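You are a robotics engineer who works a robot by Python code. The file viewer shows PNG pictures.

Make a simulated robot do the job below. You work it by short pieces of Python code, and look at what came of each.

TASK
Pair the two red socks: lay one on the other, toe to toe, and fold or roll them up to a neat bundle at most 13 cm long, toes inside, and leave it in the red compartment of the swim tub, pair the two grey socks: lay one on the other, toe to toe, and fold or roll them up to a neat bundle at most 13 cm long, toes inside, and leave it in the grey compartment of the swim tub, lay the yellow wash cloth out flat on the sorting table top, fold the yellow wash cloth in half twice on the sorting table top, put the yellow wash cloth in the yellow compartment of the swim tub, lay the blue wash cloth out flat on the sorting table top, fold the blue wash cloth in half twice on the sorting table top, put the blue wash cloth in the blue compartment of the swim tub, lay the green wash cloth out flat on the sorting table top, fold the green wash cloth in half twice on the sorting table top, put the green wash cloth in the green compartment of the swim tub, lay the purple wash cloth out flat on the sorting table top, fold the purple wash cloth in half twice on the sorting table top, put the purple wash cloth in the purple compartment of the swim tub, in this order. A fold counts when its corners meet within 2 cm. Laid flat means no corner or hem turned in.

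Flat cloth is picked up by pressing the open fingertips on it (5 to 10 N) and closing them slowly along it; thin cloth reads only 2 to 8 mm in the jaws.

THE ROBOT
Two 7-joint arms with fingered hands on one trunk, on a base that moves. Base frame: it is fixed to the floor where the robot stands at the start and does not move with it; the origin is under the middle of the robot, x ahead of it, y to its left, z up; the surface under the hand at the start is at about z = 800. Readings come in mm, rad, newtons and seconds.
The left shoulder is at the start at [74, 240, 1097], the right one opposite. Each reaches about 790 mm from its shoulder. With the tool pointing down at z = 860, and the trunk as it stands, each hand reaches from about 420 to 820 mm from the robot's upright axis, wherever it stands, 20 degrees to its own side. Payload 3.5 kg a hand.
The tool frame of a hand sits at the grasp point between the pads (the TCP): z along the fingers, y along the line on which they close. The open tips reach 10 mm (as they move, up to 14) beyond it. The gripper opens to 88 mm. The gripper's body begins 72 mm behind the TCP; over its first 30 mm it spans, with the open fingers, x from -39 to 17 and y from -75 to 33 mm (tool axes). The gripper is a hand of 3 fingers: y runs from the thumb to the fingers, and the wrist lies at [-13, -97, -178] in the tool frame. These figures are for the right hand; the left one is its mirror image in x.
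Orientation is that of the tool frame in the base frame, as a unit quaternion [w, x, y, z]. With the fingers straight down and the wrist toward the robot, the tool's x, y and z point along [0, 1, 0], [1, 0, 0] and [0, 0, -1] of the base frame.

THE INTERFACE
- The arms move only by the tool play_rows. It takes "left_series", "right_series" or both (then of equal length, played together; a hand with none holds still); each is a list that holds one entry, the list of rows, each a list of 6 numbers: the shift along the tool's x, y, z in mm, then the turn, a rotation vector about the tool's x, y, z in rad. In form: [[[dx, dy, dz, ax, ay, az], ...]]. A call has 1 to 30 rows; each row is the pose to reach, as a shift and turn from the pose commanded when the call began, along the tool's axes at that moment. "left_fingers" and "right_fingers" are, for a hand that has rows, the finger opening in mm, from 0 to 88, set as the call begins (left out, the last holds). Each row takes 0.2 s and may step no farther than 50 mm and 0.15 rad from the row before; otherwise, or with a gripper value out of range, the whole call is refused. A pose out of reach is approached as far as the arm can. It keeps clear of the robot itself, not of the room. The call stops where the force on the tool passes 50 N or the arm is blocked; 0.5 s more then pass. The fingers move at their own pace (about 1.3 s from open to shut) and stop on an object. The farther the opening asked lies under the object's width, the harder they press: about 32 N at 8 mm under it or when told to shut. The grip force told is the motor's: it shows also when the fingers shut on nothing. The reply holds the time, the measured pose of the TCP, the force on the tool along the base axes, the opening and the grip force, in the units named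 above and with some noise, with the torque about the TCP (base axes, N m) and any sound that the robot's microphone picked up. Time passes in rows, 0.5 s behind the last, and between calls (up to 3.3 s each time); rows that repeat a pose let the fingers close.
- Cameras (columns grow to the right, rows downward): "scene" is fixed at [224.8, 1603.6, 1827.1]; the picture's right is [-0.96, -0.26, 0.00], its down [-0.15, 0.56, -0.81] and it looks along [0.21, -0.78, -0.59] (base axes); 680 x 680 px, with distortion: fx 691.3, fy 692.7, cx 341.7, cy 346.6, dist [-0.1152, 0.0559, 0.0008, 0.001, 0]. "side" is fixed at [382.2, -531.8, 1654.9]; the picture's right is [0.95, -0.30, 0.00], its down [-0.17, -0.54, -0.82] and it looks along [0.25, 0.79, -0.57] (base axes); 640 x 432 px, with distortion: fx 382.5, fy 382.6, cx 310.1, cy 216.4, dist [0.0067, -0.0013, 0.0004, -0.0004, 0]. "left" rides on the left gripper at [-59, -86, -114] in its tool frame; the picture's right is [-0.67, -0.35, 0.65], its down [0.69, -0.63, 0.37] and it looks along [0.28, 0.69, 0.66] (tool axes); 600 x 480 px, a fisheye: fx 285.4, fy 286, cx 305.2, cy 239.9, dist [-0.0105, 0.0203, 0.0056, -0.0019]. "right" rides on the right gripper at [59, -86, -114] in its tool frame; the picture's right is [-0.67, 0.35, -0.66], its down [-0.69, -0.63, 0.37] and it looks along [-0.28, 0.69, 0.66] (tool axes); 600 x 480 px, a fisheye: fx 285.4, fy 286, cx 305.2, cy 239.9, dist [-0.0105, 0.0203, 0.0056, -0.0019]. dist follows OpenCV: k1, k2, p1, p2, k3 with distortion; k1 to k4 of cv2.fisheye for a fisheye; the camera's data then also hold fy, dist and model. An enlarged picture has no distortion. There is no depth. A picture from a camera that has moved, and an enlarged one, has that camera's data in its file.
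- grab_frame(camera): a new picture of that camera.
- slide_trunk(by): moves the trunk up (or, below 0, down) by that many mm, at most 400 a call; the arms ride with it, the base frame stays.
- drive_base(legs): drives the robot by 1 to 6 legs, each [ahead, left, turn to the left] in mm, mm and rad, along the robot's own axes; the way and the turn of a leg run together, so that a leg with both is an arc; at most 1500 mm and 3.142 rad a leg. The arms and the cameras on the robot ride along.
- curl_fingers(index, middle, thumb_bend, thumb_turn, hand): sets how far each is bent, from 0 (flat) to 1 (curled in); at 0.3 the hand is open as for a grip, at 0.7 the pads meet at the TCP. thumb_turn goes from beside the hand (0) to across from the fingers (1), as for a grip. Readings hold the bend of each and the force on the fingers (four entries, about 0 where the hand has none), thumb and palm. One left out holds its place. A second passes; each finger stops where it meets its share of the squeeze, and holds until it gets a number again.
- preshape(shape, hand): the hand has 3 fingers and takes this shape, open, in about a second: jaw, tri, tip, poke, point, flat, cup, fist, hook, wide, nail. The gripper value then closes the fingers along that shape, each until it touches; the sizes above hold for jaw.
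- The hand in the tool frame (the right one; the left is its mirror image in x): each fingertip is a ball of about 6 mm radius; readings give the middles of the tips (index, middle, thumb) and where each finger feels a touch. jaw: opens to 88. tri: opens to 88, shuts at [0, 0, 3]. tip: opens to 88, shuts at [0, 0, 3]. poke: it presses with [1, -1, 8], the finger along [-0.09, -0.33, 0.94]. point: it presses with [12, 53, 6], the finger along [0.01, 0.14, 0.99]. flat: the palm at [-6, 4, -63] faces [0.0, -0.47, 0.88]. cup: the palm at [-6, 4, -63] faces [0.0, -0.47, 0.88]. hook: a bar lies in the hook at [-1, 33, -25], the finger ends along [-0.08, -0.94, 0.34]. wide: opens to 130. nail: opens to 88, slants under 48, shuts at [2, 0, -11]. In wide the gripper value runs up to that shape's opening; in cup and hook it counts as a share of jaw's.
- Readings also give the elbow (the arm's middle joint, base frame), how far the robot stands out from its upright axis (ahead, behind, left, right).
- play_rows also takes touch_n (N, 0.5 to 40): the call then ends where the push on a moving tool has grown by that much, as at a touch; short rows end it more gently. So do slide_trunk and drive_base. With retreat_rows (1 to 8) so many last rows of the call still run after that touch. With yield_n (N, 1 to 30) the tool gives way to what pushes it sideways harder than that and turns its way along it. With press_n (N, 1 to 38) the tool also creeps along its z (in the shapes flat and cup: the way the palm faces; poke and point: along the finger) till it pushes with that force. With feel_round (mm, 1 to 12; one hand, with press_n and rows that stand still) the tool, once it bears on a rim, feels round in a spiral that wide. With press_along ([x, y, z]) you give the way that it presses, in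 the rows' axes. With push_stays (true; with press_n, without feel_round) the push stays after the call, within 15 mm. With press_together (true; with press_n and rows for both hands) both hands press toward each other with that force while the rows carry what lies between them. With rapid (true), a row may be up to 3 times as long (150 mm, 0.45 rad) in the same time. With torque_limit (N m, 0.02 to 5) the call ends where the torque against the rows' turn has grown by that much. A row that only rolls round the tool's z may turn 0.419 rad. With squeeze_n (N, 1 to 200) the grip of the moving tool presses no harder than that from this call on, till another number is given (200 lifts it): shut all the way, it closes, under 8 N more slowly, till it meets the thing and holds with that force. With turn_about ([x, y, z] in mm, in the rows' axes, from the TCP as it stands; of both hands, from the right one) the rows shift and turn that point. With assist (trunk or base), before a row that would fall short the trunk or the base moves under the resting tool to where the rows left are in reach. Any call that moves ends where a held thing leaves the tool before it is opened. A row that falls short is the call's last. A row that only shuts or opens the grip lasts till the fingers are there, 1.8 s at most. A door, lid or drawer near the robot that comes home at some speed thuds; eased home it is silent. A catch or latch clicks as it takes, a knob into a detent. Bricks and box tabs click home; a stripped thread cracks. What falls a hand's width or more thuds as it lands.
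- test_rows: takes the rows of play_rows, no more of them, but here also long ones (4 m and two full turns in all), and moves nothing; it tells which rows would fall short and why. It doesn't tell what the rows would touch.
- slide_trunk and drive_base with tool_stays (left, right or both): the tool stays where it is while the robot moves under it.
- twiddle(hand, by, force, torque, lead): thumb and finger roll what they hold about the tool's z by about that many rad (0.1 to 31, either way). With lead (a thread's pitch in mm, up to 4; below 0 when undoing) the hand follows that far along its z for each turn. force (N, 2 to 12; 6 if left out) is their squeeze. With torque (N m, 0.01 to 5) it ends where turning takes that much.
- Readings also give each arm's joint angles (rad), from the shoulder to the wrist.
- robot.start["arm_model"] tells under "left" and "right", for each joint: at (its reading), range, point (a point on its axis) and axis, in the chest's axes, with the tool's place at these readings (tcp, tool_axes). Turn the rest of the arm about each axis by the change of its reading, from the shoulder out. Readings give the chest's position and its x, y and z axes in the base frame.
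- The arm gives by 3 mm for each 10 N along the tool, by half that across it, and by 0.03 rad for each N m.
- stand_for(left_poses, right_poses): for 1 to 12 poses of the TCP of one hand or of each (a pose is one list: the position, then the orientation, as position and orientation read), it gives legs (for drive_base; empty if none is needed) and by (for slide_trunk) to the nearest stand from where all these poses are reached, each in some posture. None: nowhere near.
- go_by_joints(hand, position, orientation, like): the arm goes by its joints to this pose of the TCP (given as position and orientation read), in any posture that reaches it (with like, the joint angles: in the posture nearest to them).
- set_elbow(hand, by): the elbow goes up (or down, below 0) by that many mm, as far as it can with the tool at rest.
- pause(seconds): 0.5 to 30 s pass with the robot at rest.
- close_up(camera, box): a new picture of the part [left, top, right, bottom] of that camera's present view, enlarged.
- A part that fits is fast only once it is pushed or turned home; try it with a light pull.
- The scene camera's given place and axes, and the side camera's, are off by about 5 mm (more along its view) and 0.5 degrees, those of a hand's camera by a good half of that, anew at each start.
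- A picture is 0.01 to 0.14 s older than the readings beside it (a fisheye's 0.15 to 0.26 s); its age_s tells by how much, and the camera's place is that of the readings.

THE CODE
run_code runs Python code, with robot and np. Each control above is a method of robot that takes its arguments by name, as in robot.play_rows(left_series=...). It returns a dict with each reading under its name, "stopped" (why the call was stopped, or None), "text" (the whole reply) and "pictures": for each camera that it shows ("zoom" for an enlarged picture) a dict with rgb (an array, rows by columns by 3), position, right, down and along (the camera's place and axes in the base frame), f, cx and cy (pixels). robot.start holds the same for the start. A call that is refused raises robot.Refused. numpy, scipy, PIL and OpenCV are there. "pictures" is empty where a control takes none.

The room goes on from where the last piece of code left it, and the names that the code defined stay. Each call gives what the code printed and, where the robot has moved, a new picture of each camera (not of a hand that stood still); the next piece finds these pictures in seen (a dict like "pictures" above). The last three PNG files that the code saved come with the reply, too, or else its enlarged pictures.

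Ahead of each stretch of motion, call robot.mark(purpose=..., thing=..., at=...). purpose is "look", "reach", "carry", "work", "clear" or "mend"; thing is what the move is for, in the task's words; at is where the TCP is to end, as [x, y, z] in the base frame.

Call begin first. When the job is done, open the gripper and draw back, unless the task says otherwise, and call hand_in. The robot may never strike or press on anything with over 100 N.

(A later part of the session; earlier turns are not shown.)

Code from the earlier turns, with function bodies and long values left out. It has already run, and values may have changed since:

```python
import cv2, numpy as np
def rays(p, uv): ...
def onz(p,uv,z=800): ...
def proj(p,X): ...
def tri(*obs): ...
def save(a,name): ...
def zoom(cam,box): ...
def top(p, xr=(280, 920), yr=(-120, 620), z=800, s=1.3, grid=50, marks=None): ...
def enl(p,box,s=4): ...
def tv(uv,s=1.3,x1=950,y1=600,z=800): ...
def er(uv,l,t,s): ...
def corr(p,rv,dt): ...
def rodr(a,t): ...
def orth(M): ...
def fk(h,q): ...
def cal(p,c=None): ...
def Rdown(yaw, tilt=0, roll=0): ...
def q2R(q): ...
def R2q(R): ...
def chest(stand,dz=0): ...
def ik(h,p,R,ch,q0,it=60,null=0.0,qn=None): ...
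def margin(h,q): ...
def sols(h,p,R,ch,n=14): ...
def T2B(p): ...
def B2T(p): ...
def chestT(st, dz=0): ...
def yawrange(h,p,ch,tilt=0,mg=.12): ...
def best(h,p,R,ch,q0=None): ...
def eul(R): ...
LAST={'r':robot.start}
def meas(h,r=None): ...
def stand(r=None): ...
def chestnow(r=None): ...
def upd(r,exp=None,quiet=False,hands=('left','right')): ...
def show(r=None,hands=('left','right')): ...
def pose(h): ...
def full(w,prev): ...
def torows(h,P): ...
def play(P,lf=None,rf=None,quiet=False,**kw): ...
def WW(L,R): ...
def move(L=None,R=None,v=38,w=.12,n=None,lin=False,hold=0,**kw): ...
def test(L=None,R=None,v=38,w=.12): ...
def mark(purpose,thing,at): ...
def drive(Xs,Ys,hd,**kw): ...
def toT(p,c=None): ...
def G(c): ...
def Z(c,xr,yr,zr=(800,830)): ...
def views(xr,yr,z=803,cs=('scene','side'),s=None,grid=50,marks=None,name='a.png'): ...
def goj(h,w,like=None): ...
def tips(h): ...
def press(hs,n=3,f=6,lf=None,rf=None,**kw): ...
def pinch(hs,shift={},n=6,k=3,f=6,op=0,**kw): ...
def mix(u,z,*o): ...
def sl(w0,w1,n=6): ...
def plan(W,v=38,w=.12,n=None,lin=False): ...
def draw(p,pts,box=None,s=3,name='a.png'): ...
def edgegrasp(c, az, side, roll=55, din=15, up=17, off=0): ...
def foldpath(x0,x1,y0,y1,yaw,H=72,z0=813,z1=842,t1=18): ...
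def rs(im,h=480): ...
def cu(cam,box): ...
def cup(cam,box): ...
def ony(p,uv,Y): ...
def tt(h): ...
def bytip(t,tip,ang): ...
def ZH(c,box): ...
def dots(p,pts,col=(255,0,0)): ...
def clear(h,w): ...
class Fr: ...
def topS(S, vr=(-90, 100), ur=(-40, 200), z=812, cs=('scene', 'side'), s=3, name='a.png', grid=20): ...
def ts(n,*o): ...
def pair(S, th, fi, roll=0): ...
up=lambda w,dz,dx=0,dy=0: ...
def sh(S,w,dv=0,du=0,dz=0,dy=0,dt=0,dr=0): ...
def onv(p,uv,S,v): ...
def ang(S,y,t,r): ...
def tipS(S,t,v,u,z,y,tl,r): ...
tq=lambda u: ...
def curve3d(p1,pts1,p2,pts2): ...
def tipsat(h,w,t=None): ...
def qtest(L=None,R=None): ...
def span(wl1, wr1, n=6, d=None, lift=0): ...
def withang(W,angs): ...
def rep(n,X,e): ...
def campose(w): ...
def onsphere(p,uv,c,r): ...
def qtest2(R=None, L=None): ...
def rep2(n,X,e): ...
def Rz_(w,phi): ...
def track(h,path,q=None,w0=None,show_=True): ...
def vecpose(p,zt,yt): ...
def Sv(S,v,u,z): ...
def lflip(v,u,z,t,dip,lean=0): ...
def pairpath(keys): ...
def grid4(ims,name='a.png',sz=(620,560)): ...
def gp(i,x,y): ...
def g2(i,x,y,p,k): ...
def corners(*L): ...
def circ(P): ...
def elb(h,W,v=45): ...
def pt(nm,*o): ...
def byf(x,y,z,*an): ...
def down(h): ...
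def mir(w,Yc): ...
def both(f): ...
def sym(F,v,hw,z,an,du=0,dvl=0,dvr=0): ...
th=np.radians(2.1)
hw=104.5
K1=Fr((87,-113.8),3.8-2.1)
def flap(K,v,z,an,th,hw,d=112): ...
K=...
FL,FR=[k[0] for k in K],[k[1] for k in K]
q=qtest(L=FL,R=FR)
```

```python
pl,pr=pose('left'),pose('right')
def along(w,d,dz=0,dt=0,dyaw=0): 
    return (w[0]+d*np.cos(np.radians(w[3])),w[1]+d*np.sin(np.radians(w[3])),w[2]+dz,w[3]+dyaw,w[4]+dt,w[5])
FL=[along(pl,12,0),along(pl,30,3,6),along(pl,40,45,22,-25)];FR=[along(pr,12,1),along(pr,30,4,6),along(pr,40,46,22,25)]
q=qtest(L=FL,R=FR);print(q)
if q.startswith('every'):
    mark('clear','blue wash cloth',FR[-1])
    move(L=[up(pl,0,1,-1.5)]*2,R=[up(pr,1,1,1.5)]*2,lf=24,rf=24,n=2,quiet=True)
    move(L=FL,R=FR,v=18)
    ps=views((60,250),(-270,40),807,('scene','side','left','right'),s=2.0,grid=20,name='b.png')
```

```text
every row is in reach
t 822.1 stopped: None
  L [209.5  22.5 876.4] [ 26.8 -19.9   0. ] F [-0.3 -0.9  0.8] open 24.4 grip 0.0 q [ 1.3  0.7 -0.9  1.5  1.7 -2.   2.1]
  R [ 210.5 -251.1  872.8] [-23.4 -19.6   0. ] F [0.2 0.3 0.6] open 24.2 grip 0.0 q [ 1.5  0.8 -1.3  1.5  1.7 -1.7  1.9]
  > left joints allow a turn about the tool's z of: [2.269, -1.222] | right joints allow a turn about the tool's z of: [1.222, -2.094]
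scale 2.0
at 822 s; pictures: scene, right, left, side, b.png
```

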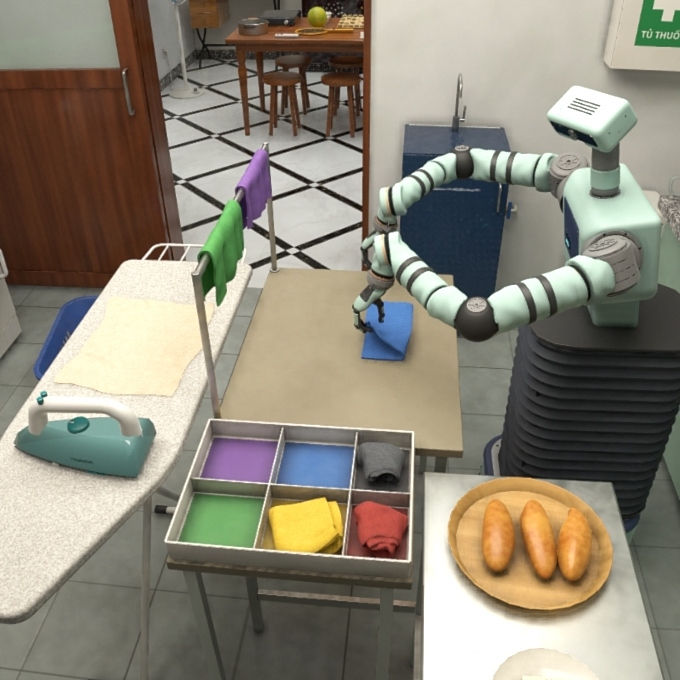

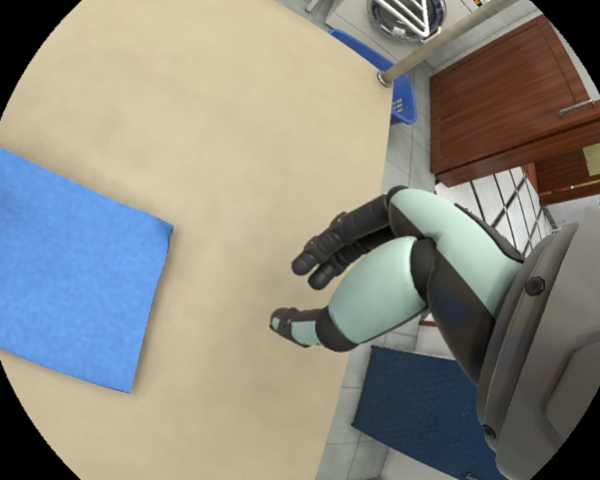

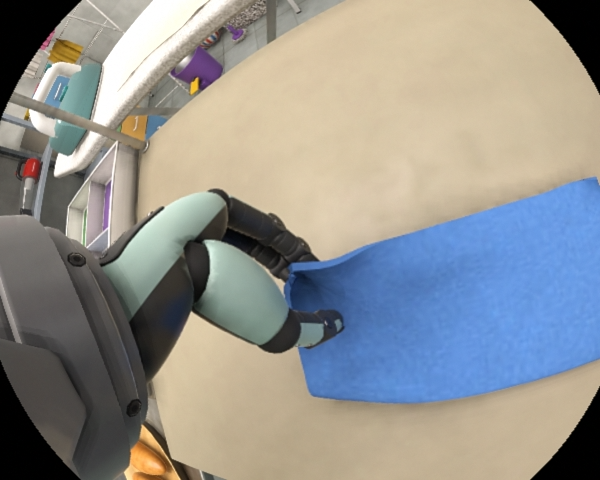

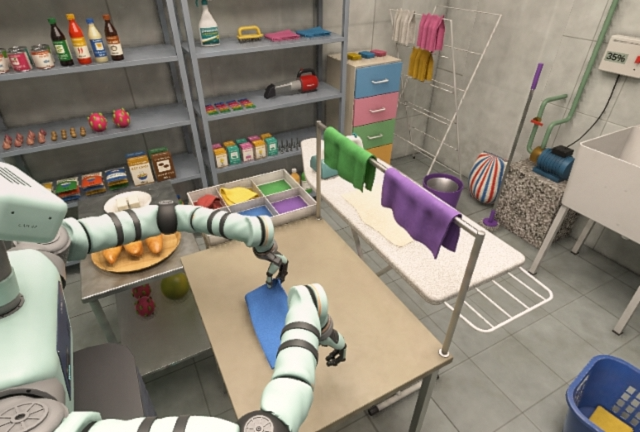

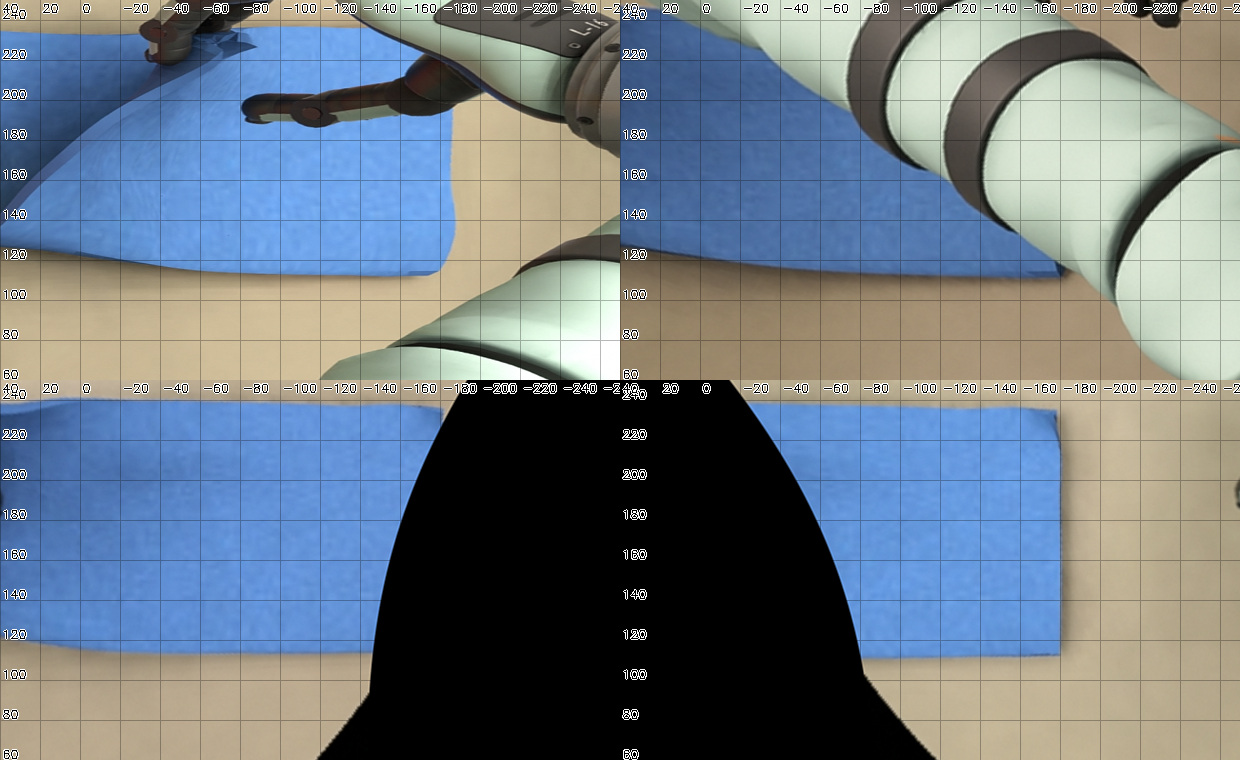

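```python
a=Z('scene',(170,260),(-10,60),(830,900));b=Z('side',(170,260),(-10,60),(830,900));c=ZH('left',[250,220,370,340]);d=ZH('right',[130,195,200,265]);grid4([a,b,c,d]);print(tips('left'))
```

```text
k 0.824 (680, 680, 3)
k 0.969 (435, 640, 3)
k 0.933 (600, 600, 3)
k 0.933 (600, 600, 3)
[[225.4  24.7 868. ]
 [218.9  37.4 866.6]
 [193.1  14.9 881.4]]
at 822 s; pictures: a.png
```

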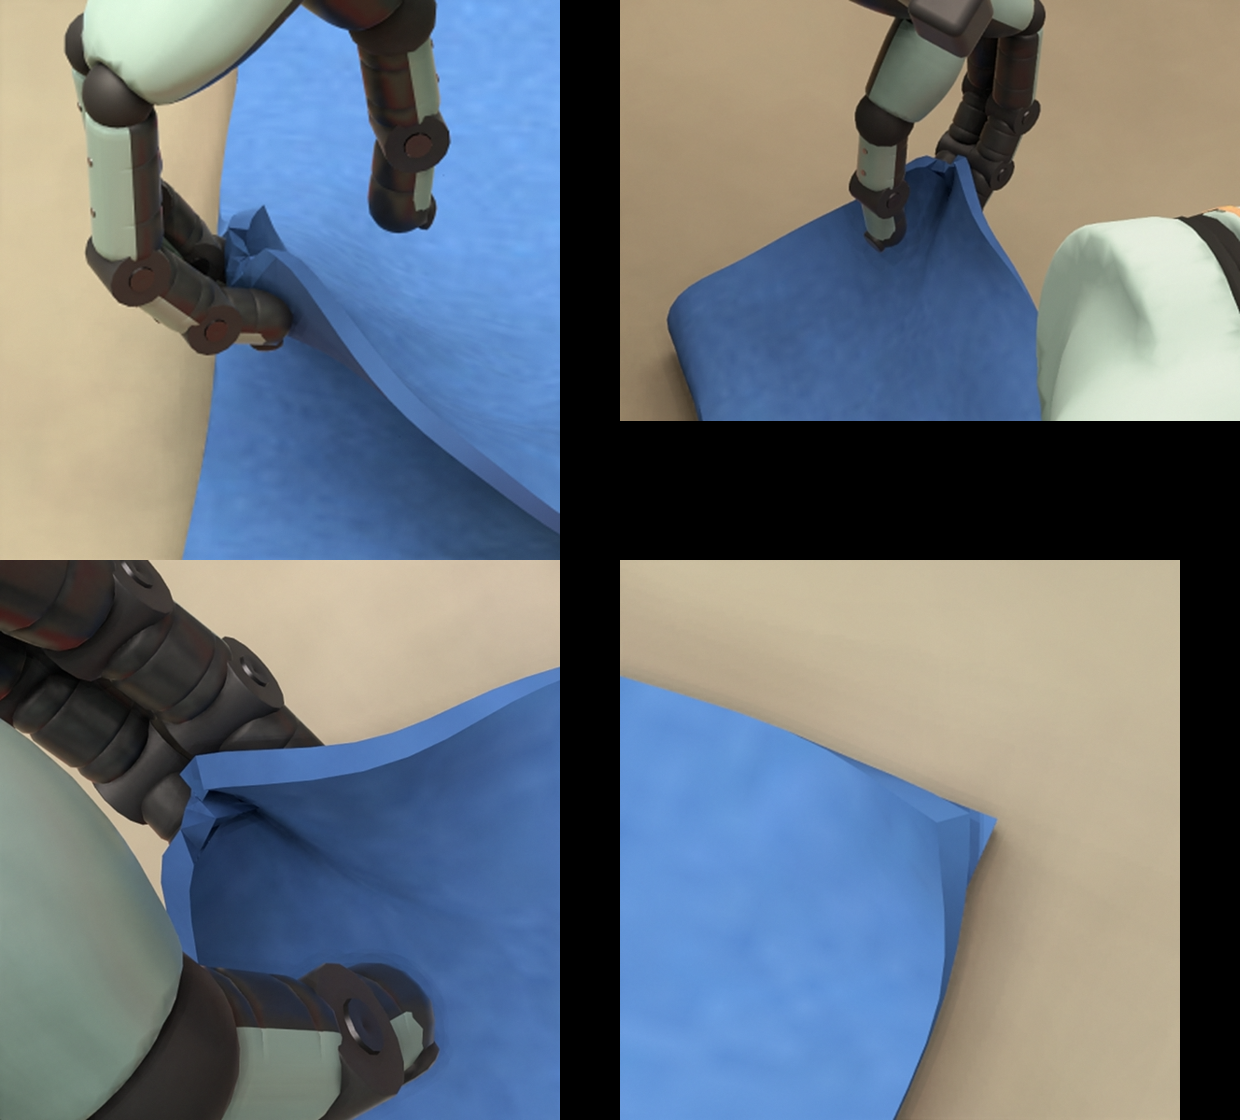

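```python
ps=views((100,260),(-200,100),805,('scene','side','left','right'),s=2.0,grid=20,name='b.png')
a=Z('scene',(110,250),(0,90),(800,880));e=Z('scene',(190,250),(-200,-150),(800,820));grid4([a,e])
print(onz(*gp(3,996,819),z=804.5),tri(gp(3,938,822),(G('left'),(596,178))))
```

```text
scale 2.0
k 0.824 (680, 680, 3)
k 0.824 (680, 680, 3)
[ 235.2 -179.   804.5] (array([ 231.5, -174.3,  817.7]), [1.1, 1.1])
at 822 s; pictures: b.png, a.png
```

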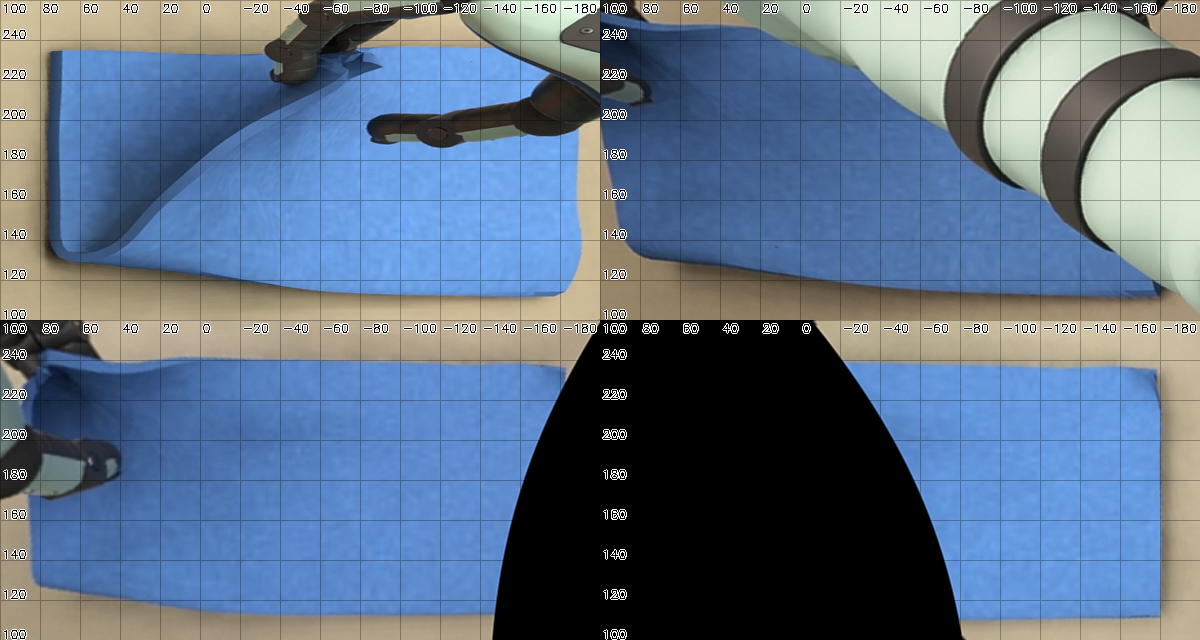

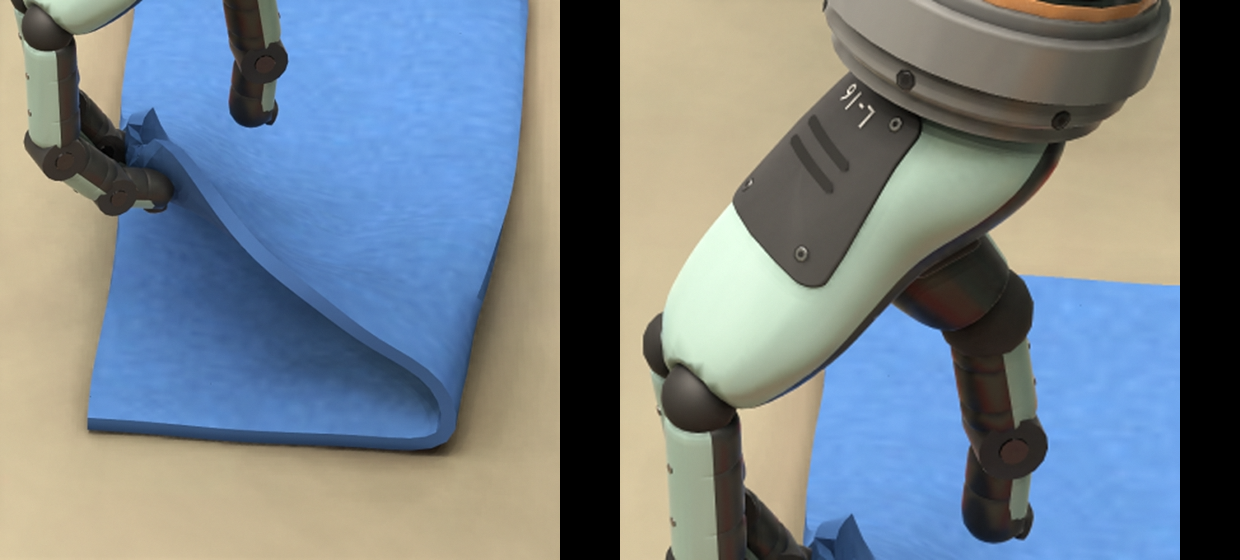

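```python
print(LAST['r']['left_bend'])
W=[(182,30,872,30,-22,0),(200,44,850,36,-28,0),(207,49,833,40,-30,0)]
print(qtest(L=W))
mark('mend','blue wash cloth',W[-1])
move(L=W,v=18)
a=Z('scene',(110,250),(0,90),(800,860));c=ZH('left',[250,220,370,340]);grid4([a,c]);print(tips('left'))
```

```text
[0.6, 0.59, 0.58, 1.0]
every row is in reach
t 824.0 stopped: None
  L [205.7  49.4 831.5] [ 40.2 -30.1  -0. ] F [0.1 0.5 0.5] open 26.2 grip 0.1 q [ 1.3  0.7 -0.9  1.3  1.8 -2.   2.1]
  > left joints allow a turn about the tool's z of: [2.094, -0.873]
k 0.824 (680, 680, 3)
k 0.933 (600, 600, 3)
[[219.4  54.1 820.5]
 [211.1  66.3 819.3]
 [192.4  38.9 839.6]]
at 824 s; pictures: scene, left, side, a.png
```

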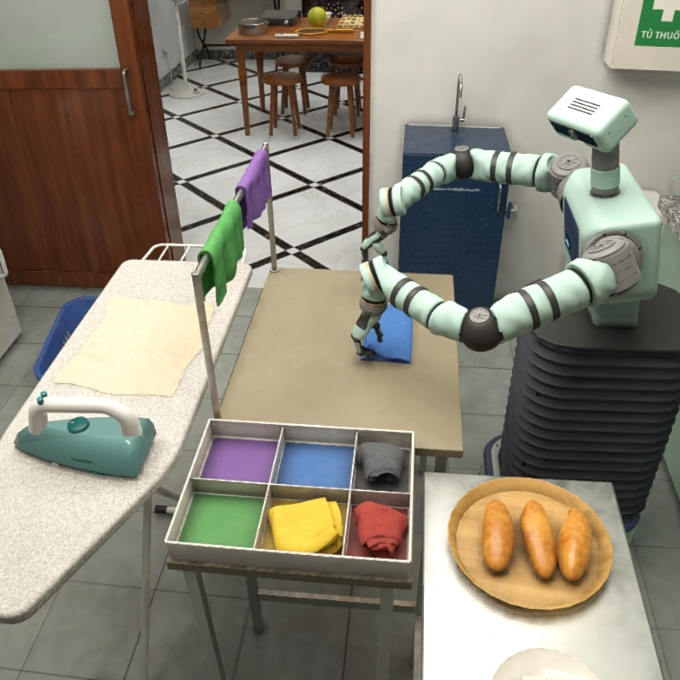

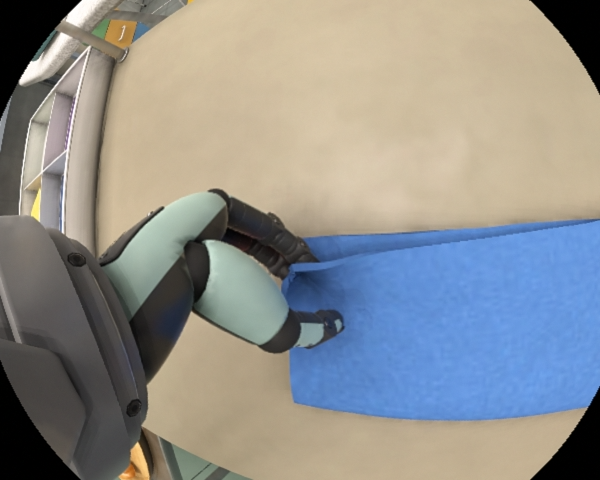

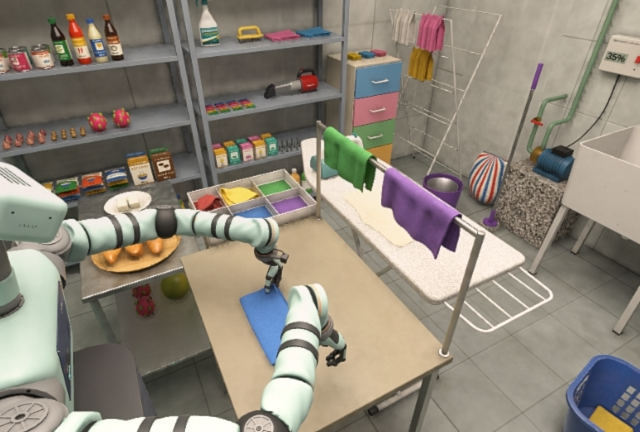

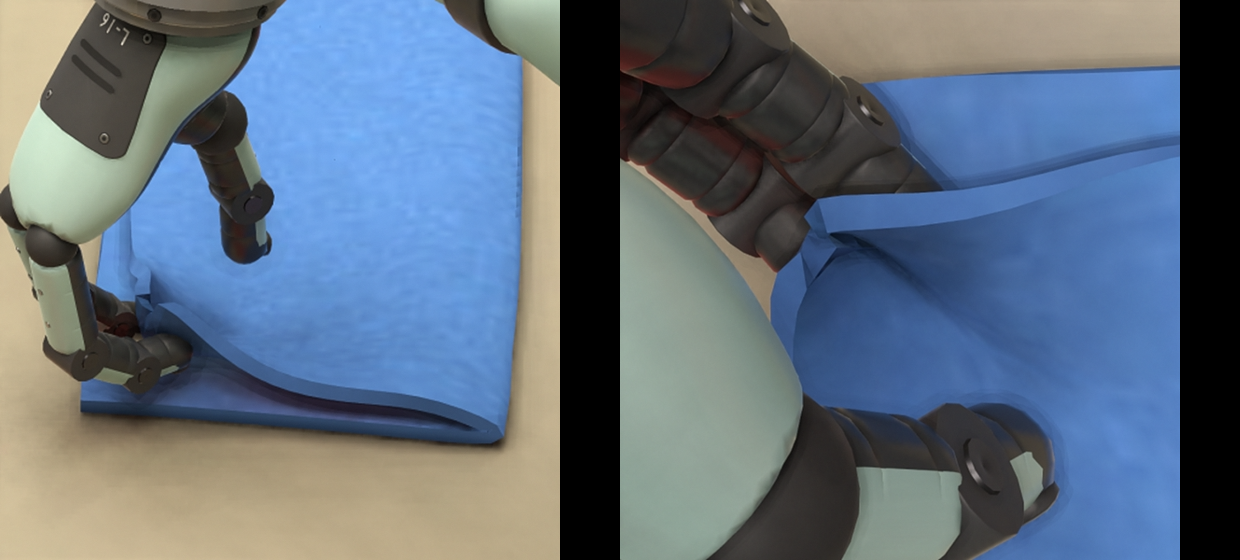

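```python
r=robot.curl_fingers(index=0.69,middle=0.49,hand='left');upd(r);print(tips('left'))
a=Z('scene',(150,250),(20,90),(800,850));c=ZH('left',[250,220,370,340]);b=Z('side',(170,250),(20,90),(800,850));grid4([a,c,b])
```

```text
t 824.9 stopped: None
  L [205.6  49.5 831.6] [ 40.2 -30.1  -0. ] F [ 0.7  0.4 -0.6] open 12.3 grip 0.0 q [ 1.3  0.7 -0.9  1.3  1.8 -2.   2.1]
  R [ 211.9 -249.7  872.2] [-23.5 -19.8   0.1] F [ 0.4 -0.2 -0.8] open 24.2 grip 0.1 q [ 1.5  0.8 -1.3  1.5  1.7 -1.7  1.9]
[[212.3  48.3 825.3]
 [217.7  71.4 815.1]
 [192.3  39.  839.7]]
k 0.824 (680, 680, 3)
k 0.933 (600, 600, 3)
k 0.969 (435, 640, 3)
at 825 s; pictures: scene, left, side, a.png
```

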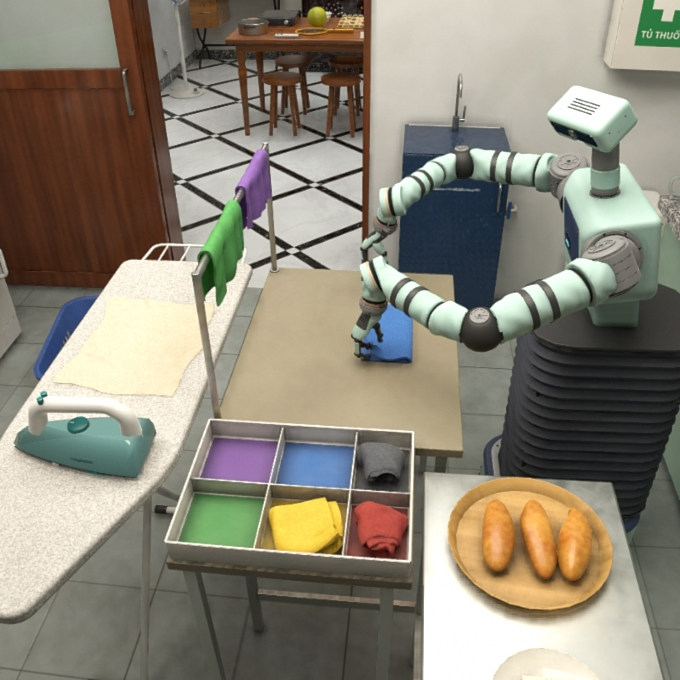

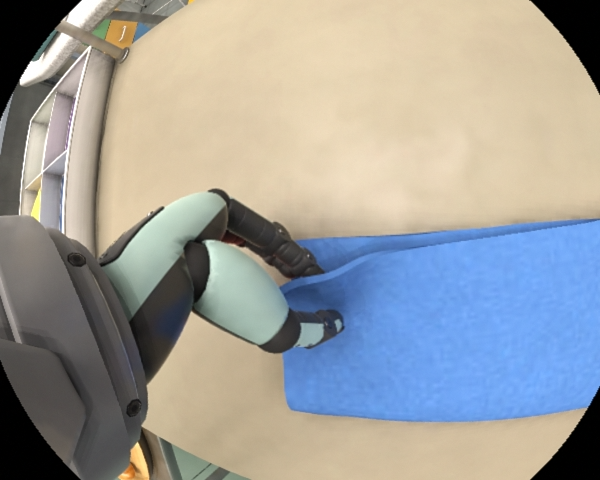

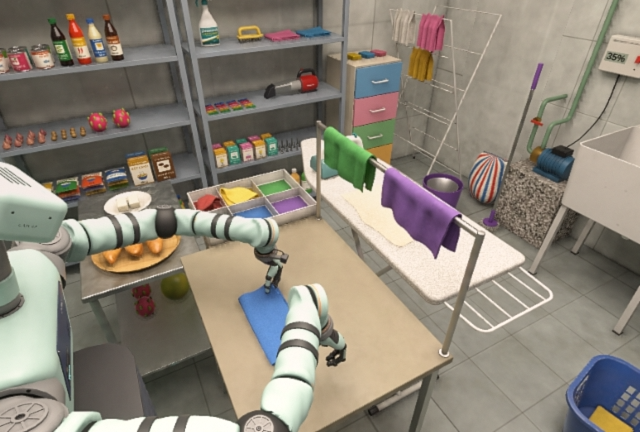

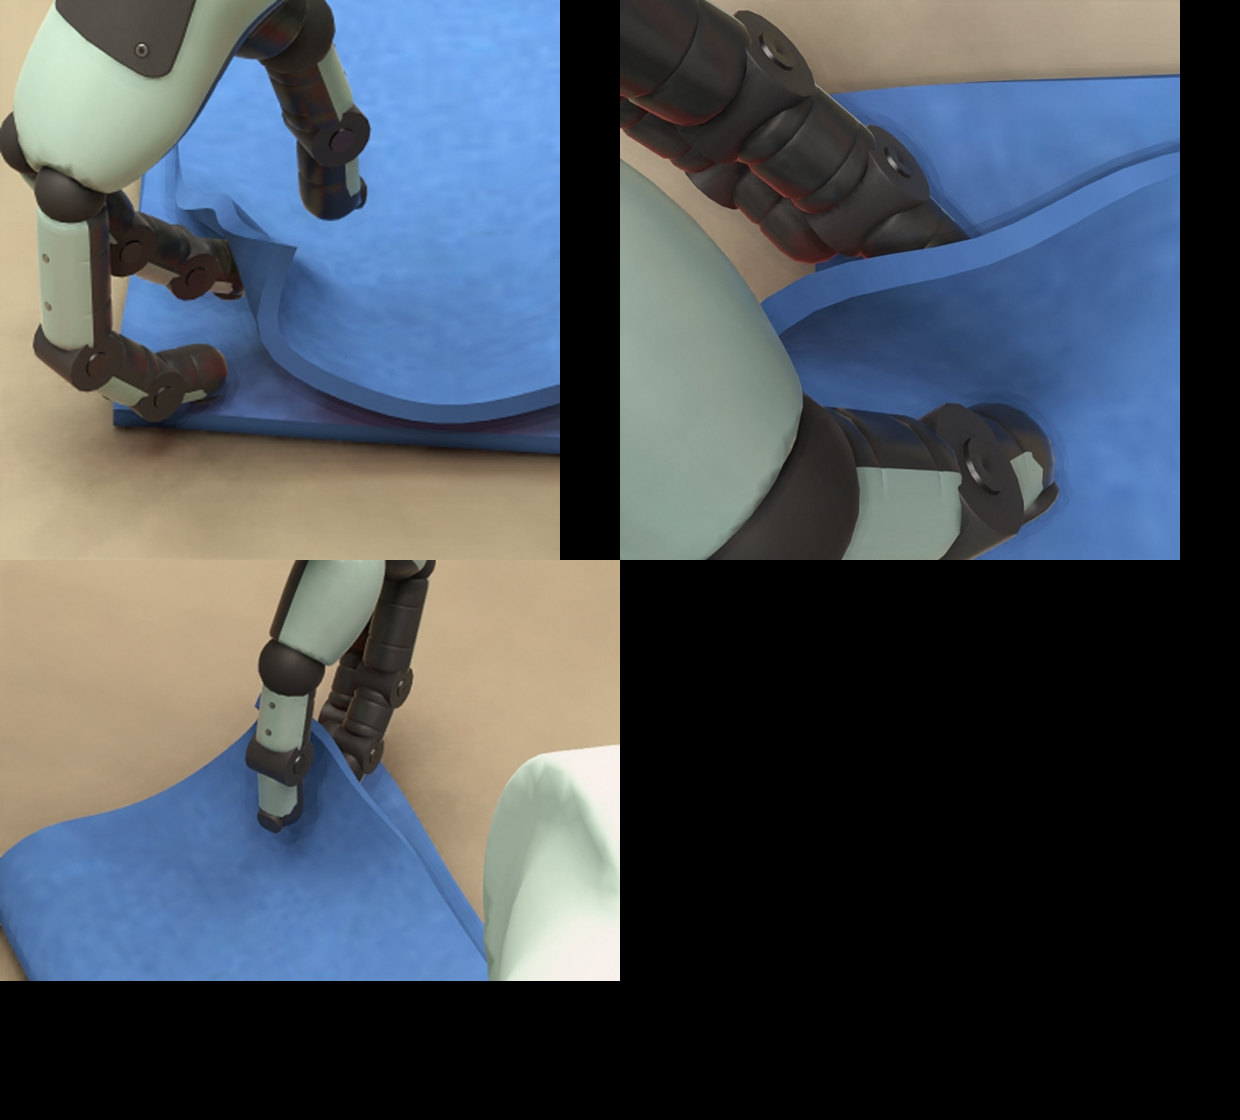

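```python
pl=pose('left');W=[along(pl,20,2),along(pl,45,8,5),along(pl,52,45,18,-20)]
print(qtest(L=W));mark('clear','blue wash cloth',W[-1])
move(L=W,v=20)
ps=views((100,260),(-200,100),807,('scene','side','left','right'),s=2.0,grid=20,name='b.png')
a=Z('scene',(110,250),(0,90),(800,830));save(a['rgb'],'a.png')
```

```text
every row is in reach
t 827.0 stopped: None
  L [244.9  84.2 877.5] [ 20.1 -12.2  -0. ] F [0.6 0.5 0.8] open 12.3 grip 0.1 q [ 1.3  0.8 -0.9  1.5  1.5 -1.8  1.8]
  > left joints allow a turn about the tool's z of: [1.92, -1.396]
scale 2.0
at 827 s; pictures: scene, left, side, b.png, a.png
```

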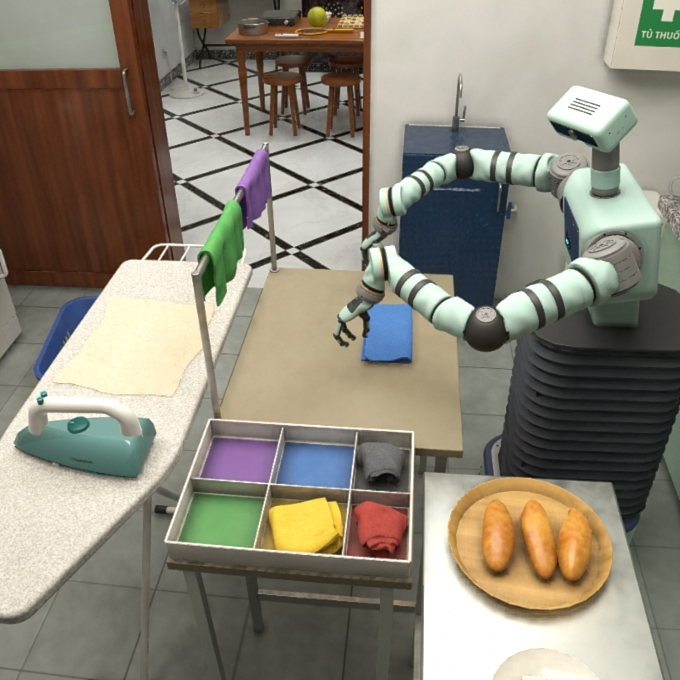

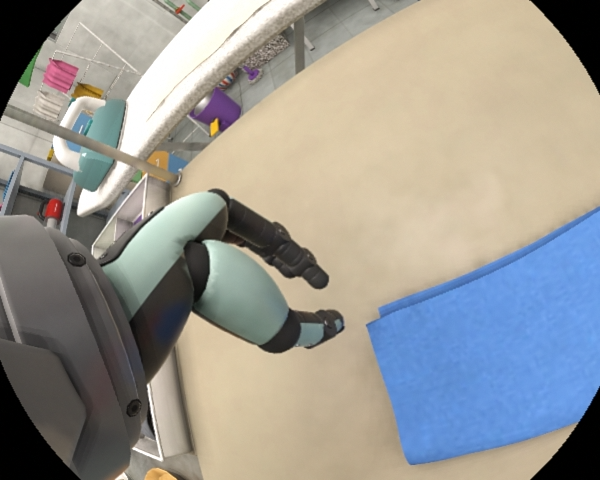

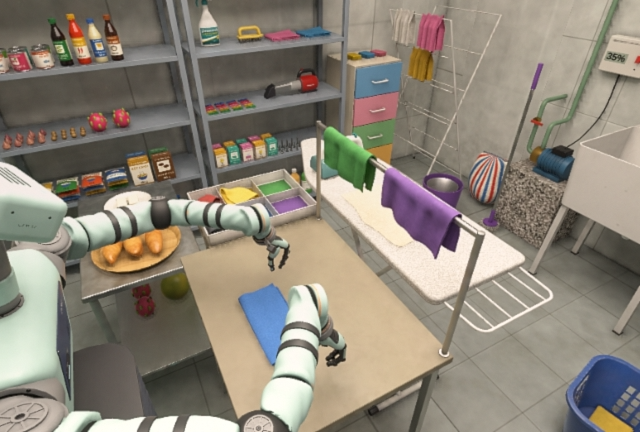

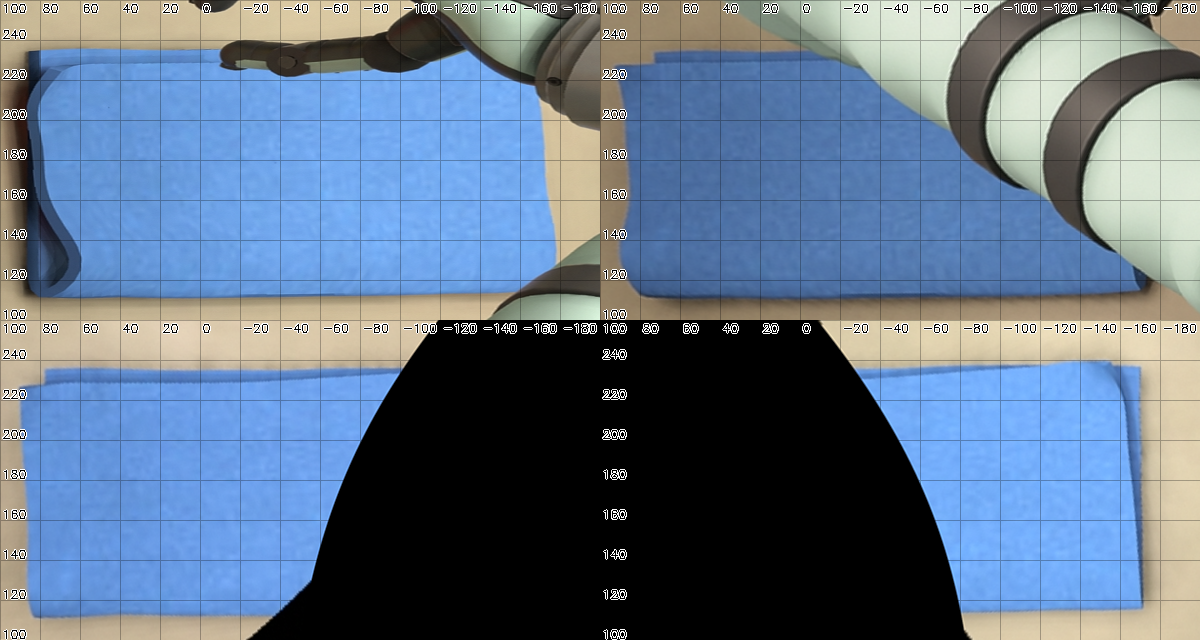

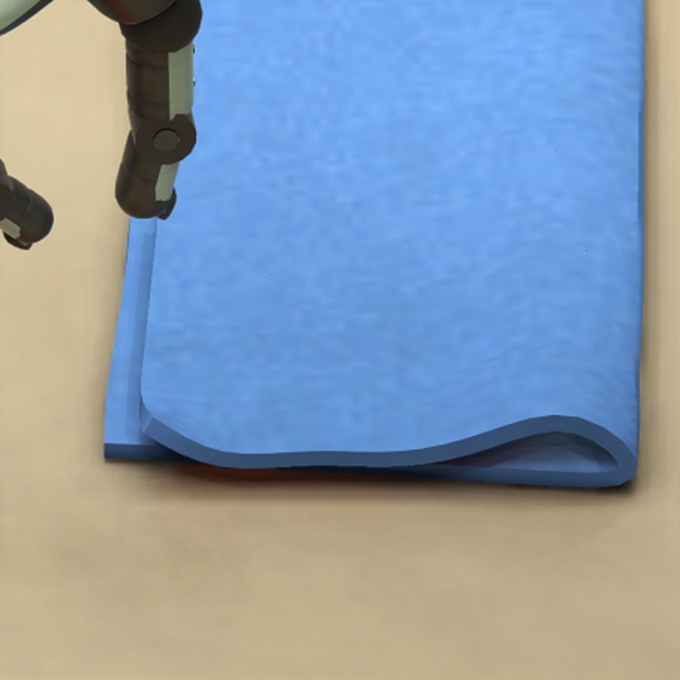

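```python
Yc=-110
p0=(180,-42,830,0,0,0);p1=(92,-116,816,-90,0,0)
gR=(-11,Yc-43,803,76,38,4)
Rw=[(150,-290,880,10,0,0),(40,-262,860,55,22,2),(-22,Yc-112,812,76,38,4)]
WL=[(200,10,868,8,-4,0),p0]
print(qtest2(L=WL+[up(p0,-14),(136,-79,816,-45,0,0),p1]),qtest2(R=Rw+[gR]))
mark('reach','blue wash cloth',p0)
move(L=WL,lf=56,v=34,quiet=True)
pl=pose('left');play({'left':np.array([up(pl,-6),up(pl,-11),up(pl,-13)])},press_n=4)
pl=pose('left');p1=(92+(pl[1]+42),-116-(pl[0]-180),pl[2],-90,0,0)
mark('work','blue wash cloth',p1)
move(L=[p1],press_n=4)
print(B2T(LAST['r']['left_elbow']).round())
ps=views((-70,240),(-220,0),807,('scene','side','left'),s=2.0,grid=20,name='b.png')
```

```text
every row is in reach every row is in reach
t 829.8 stopped: None
  L [179.8 -45.9 816.5] [0.2 0.2 0.1] F [-0.1  0.3  6.2] open 53.7 grip 0.0 q [ 1.1  0.6 -1.1  1.7  1.  -1.7  1.8]
  > left joints allow a turn about the tool's z of: [2.618, -0.873]
t 833.3 stopped: None
  L [  88.8 -113.8  816.6] [-89.7   0.1   0.2] F [ 2.  -0.6  4.6] open 27.6 grip 0.8 q [ 1.2  0.7 -1.1  1.7  1.8 -1.1 -0.1]
  > left joints allow a turn about the tool's z of: [1.571, -2.094]
[ -30.  238. 1012.]
scale 2.0
at 833 s; pictures: scene, left, side, b.png
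```

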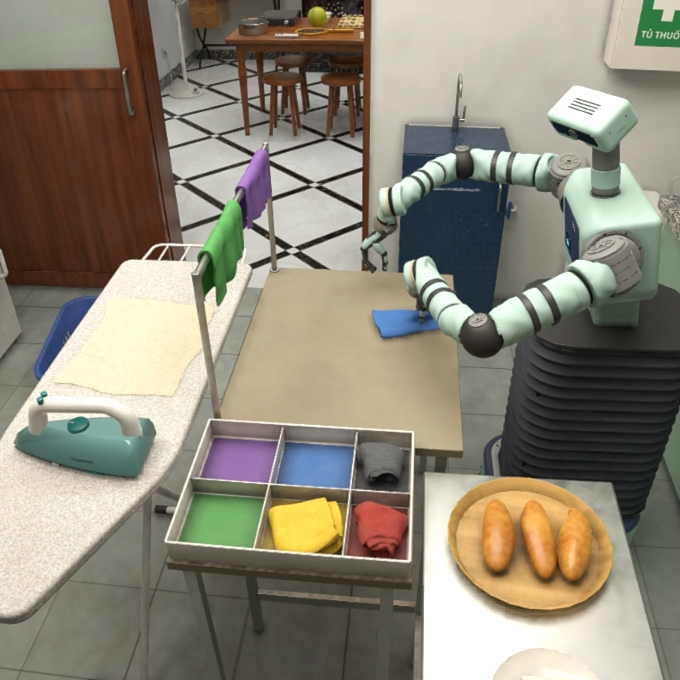

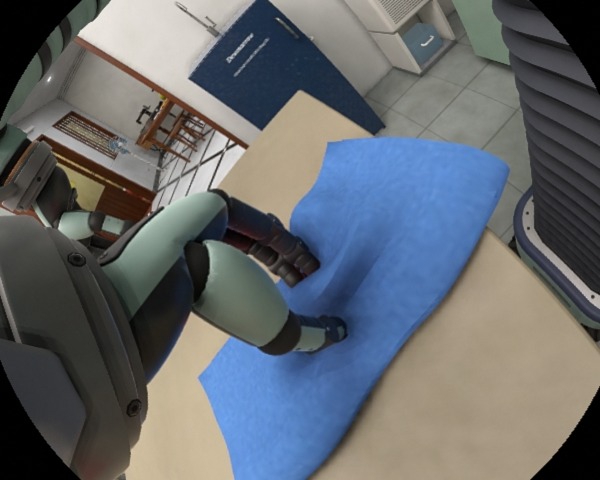

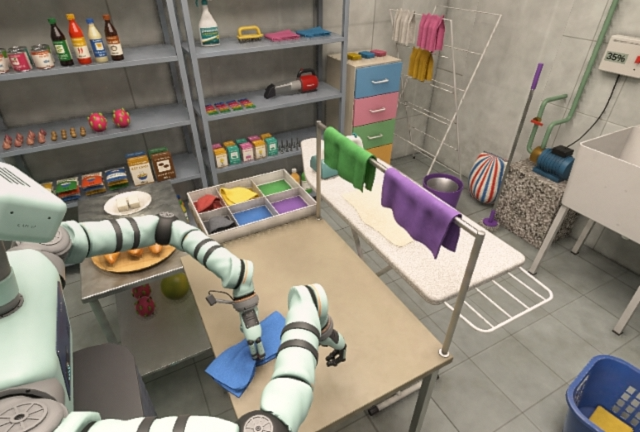

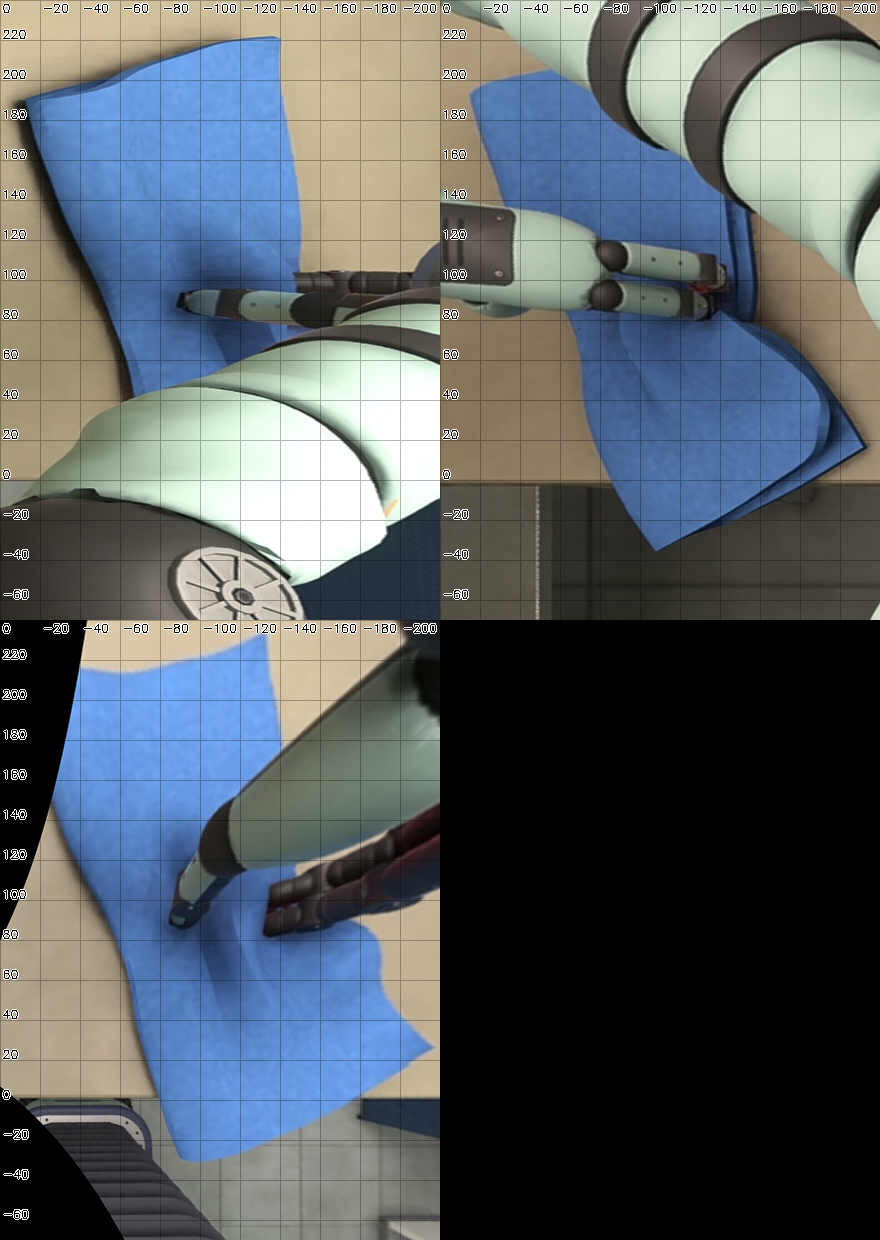

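```python
pl=pose('left')
mark('mend','blue wash cloth',up(pl,30))
play({'left':np.array([up(pl,1.5)]*3+[up(pl,8),up(pl,22),up(pl,30)])},lf=60)
ps=views((-70,240),(-220,0),807,('scene','side','left'),s=2.0,grid=20,name='b.png')
```

```text
t 834.9 stopped: None
  L [  88.2 -114.   846.1] [-89.7   0.    0.1] F [-0.4  0.1  1.1] open 62.2 grip 0.1 q [ 1.3  0.7 -1.1  1.7  1.8 -1.2 -0.1]
  > left joints allow a turn about the tool's z of: [1.396, -1.92]
scale 2.0
at 835 s; pictures: scene, left, side, b.png
```

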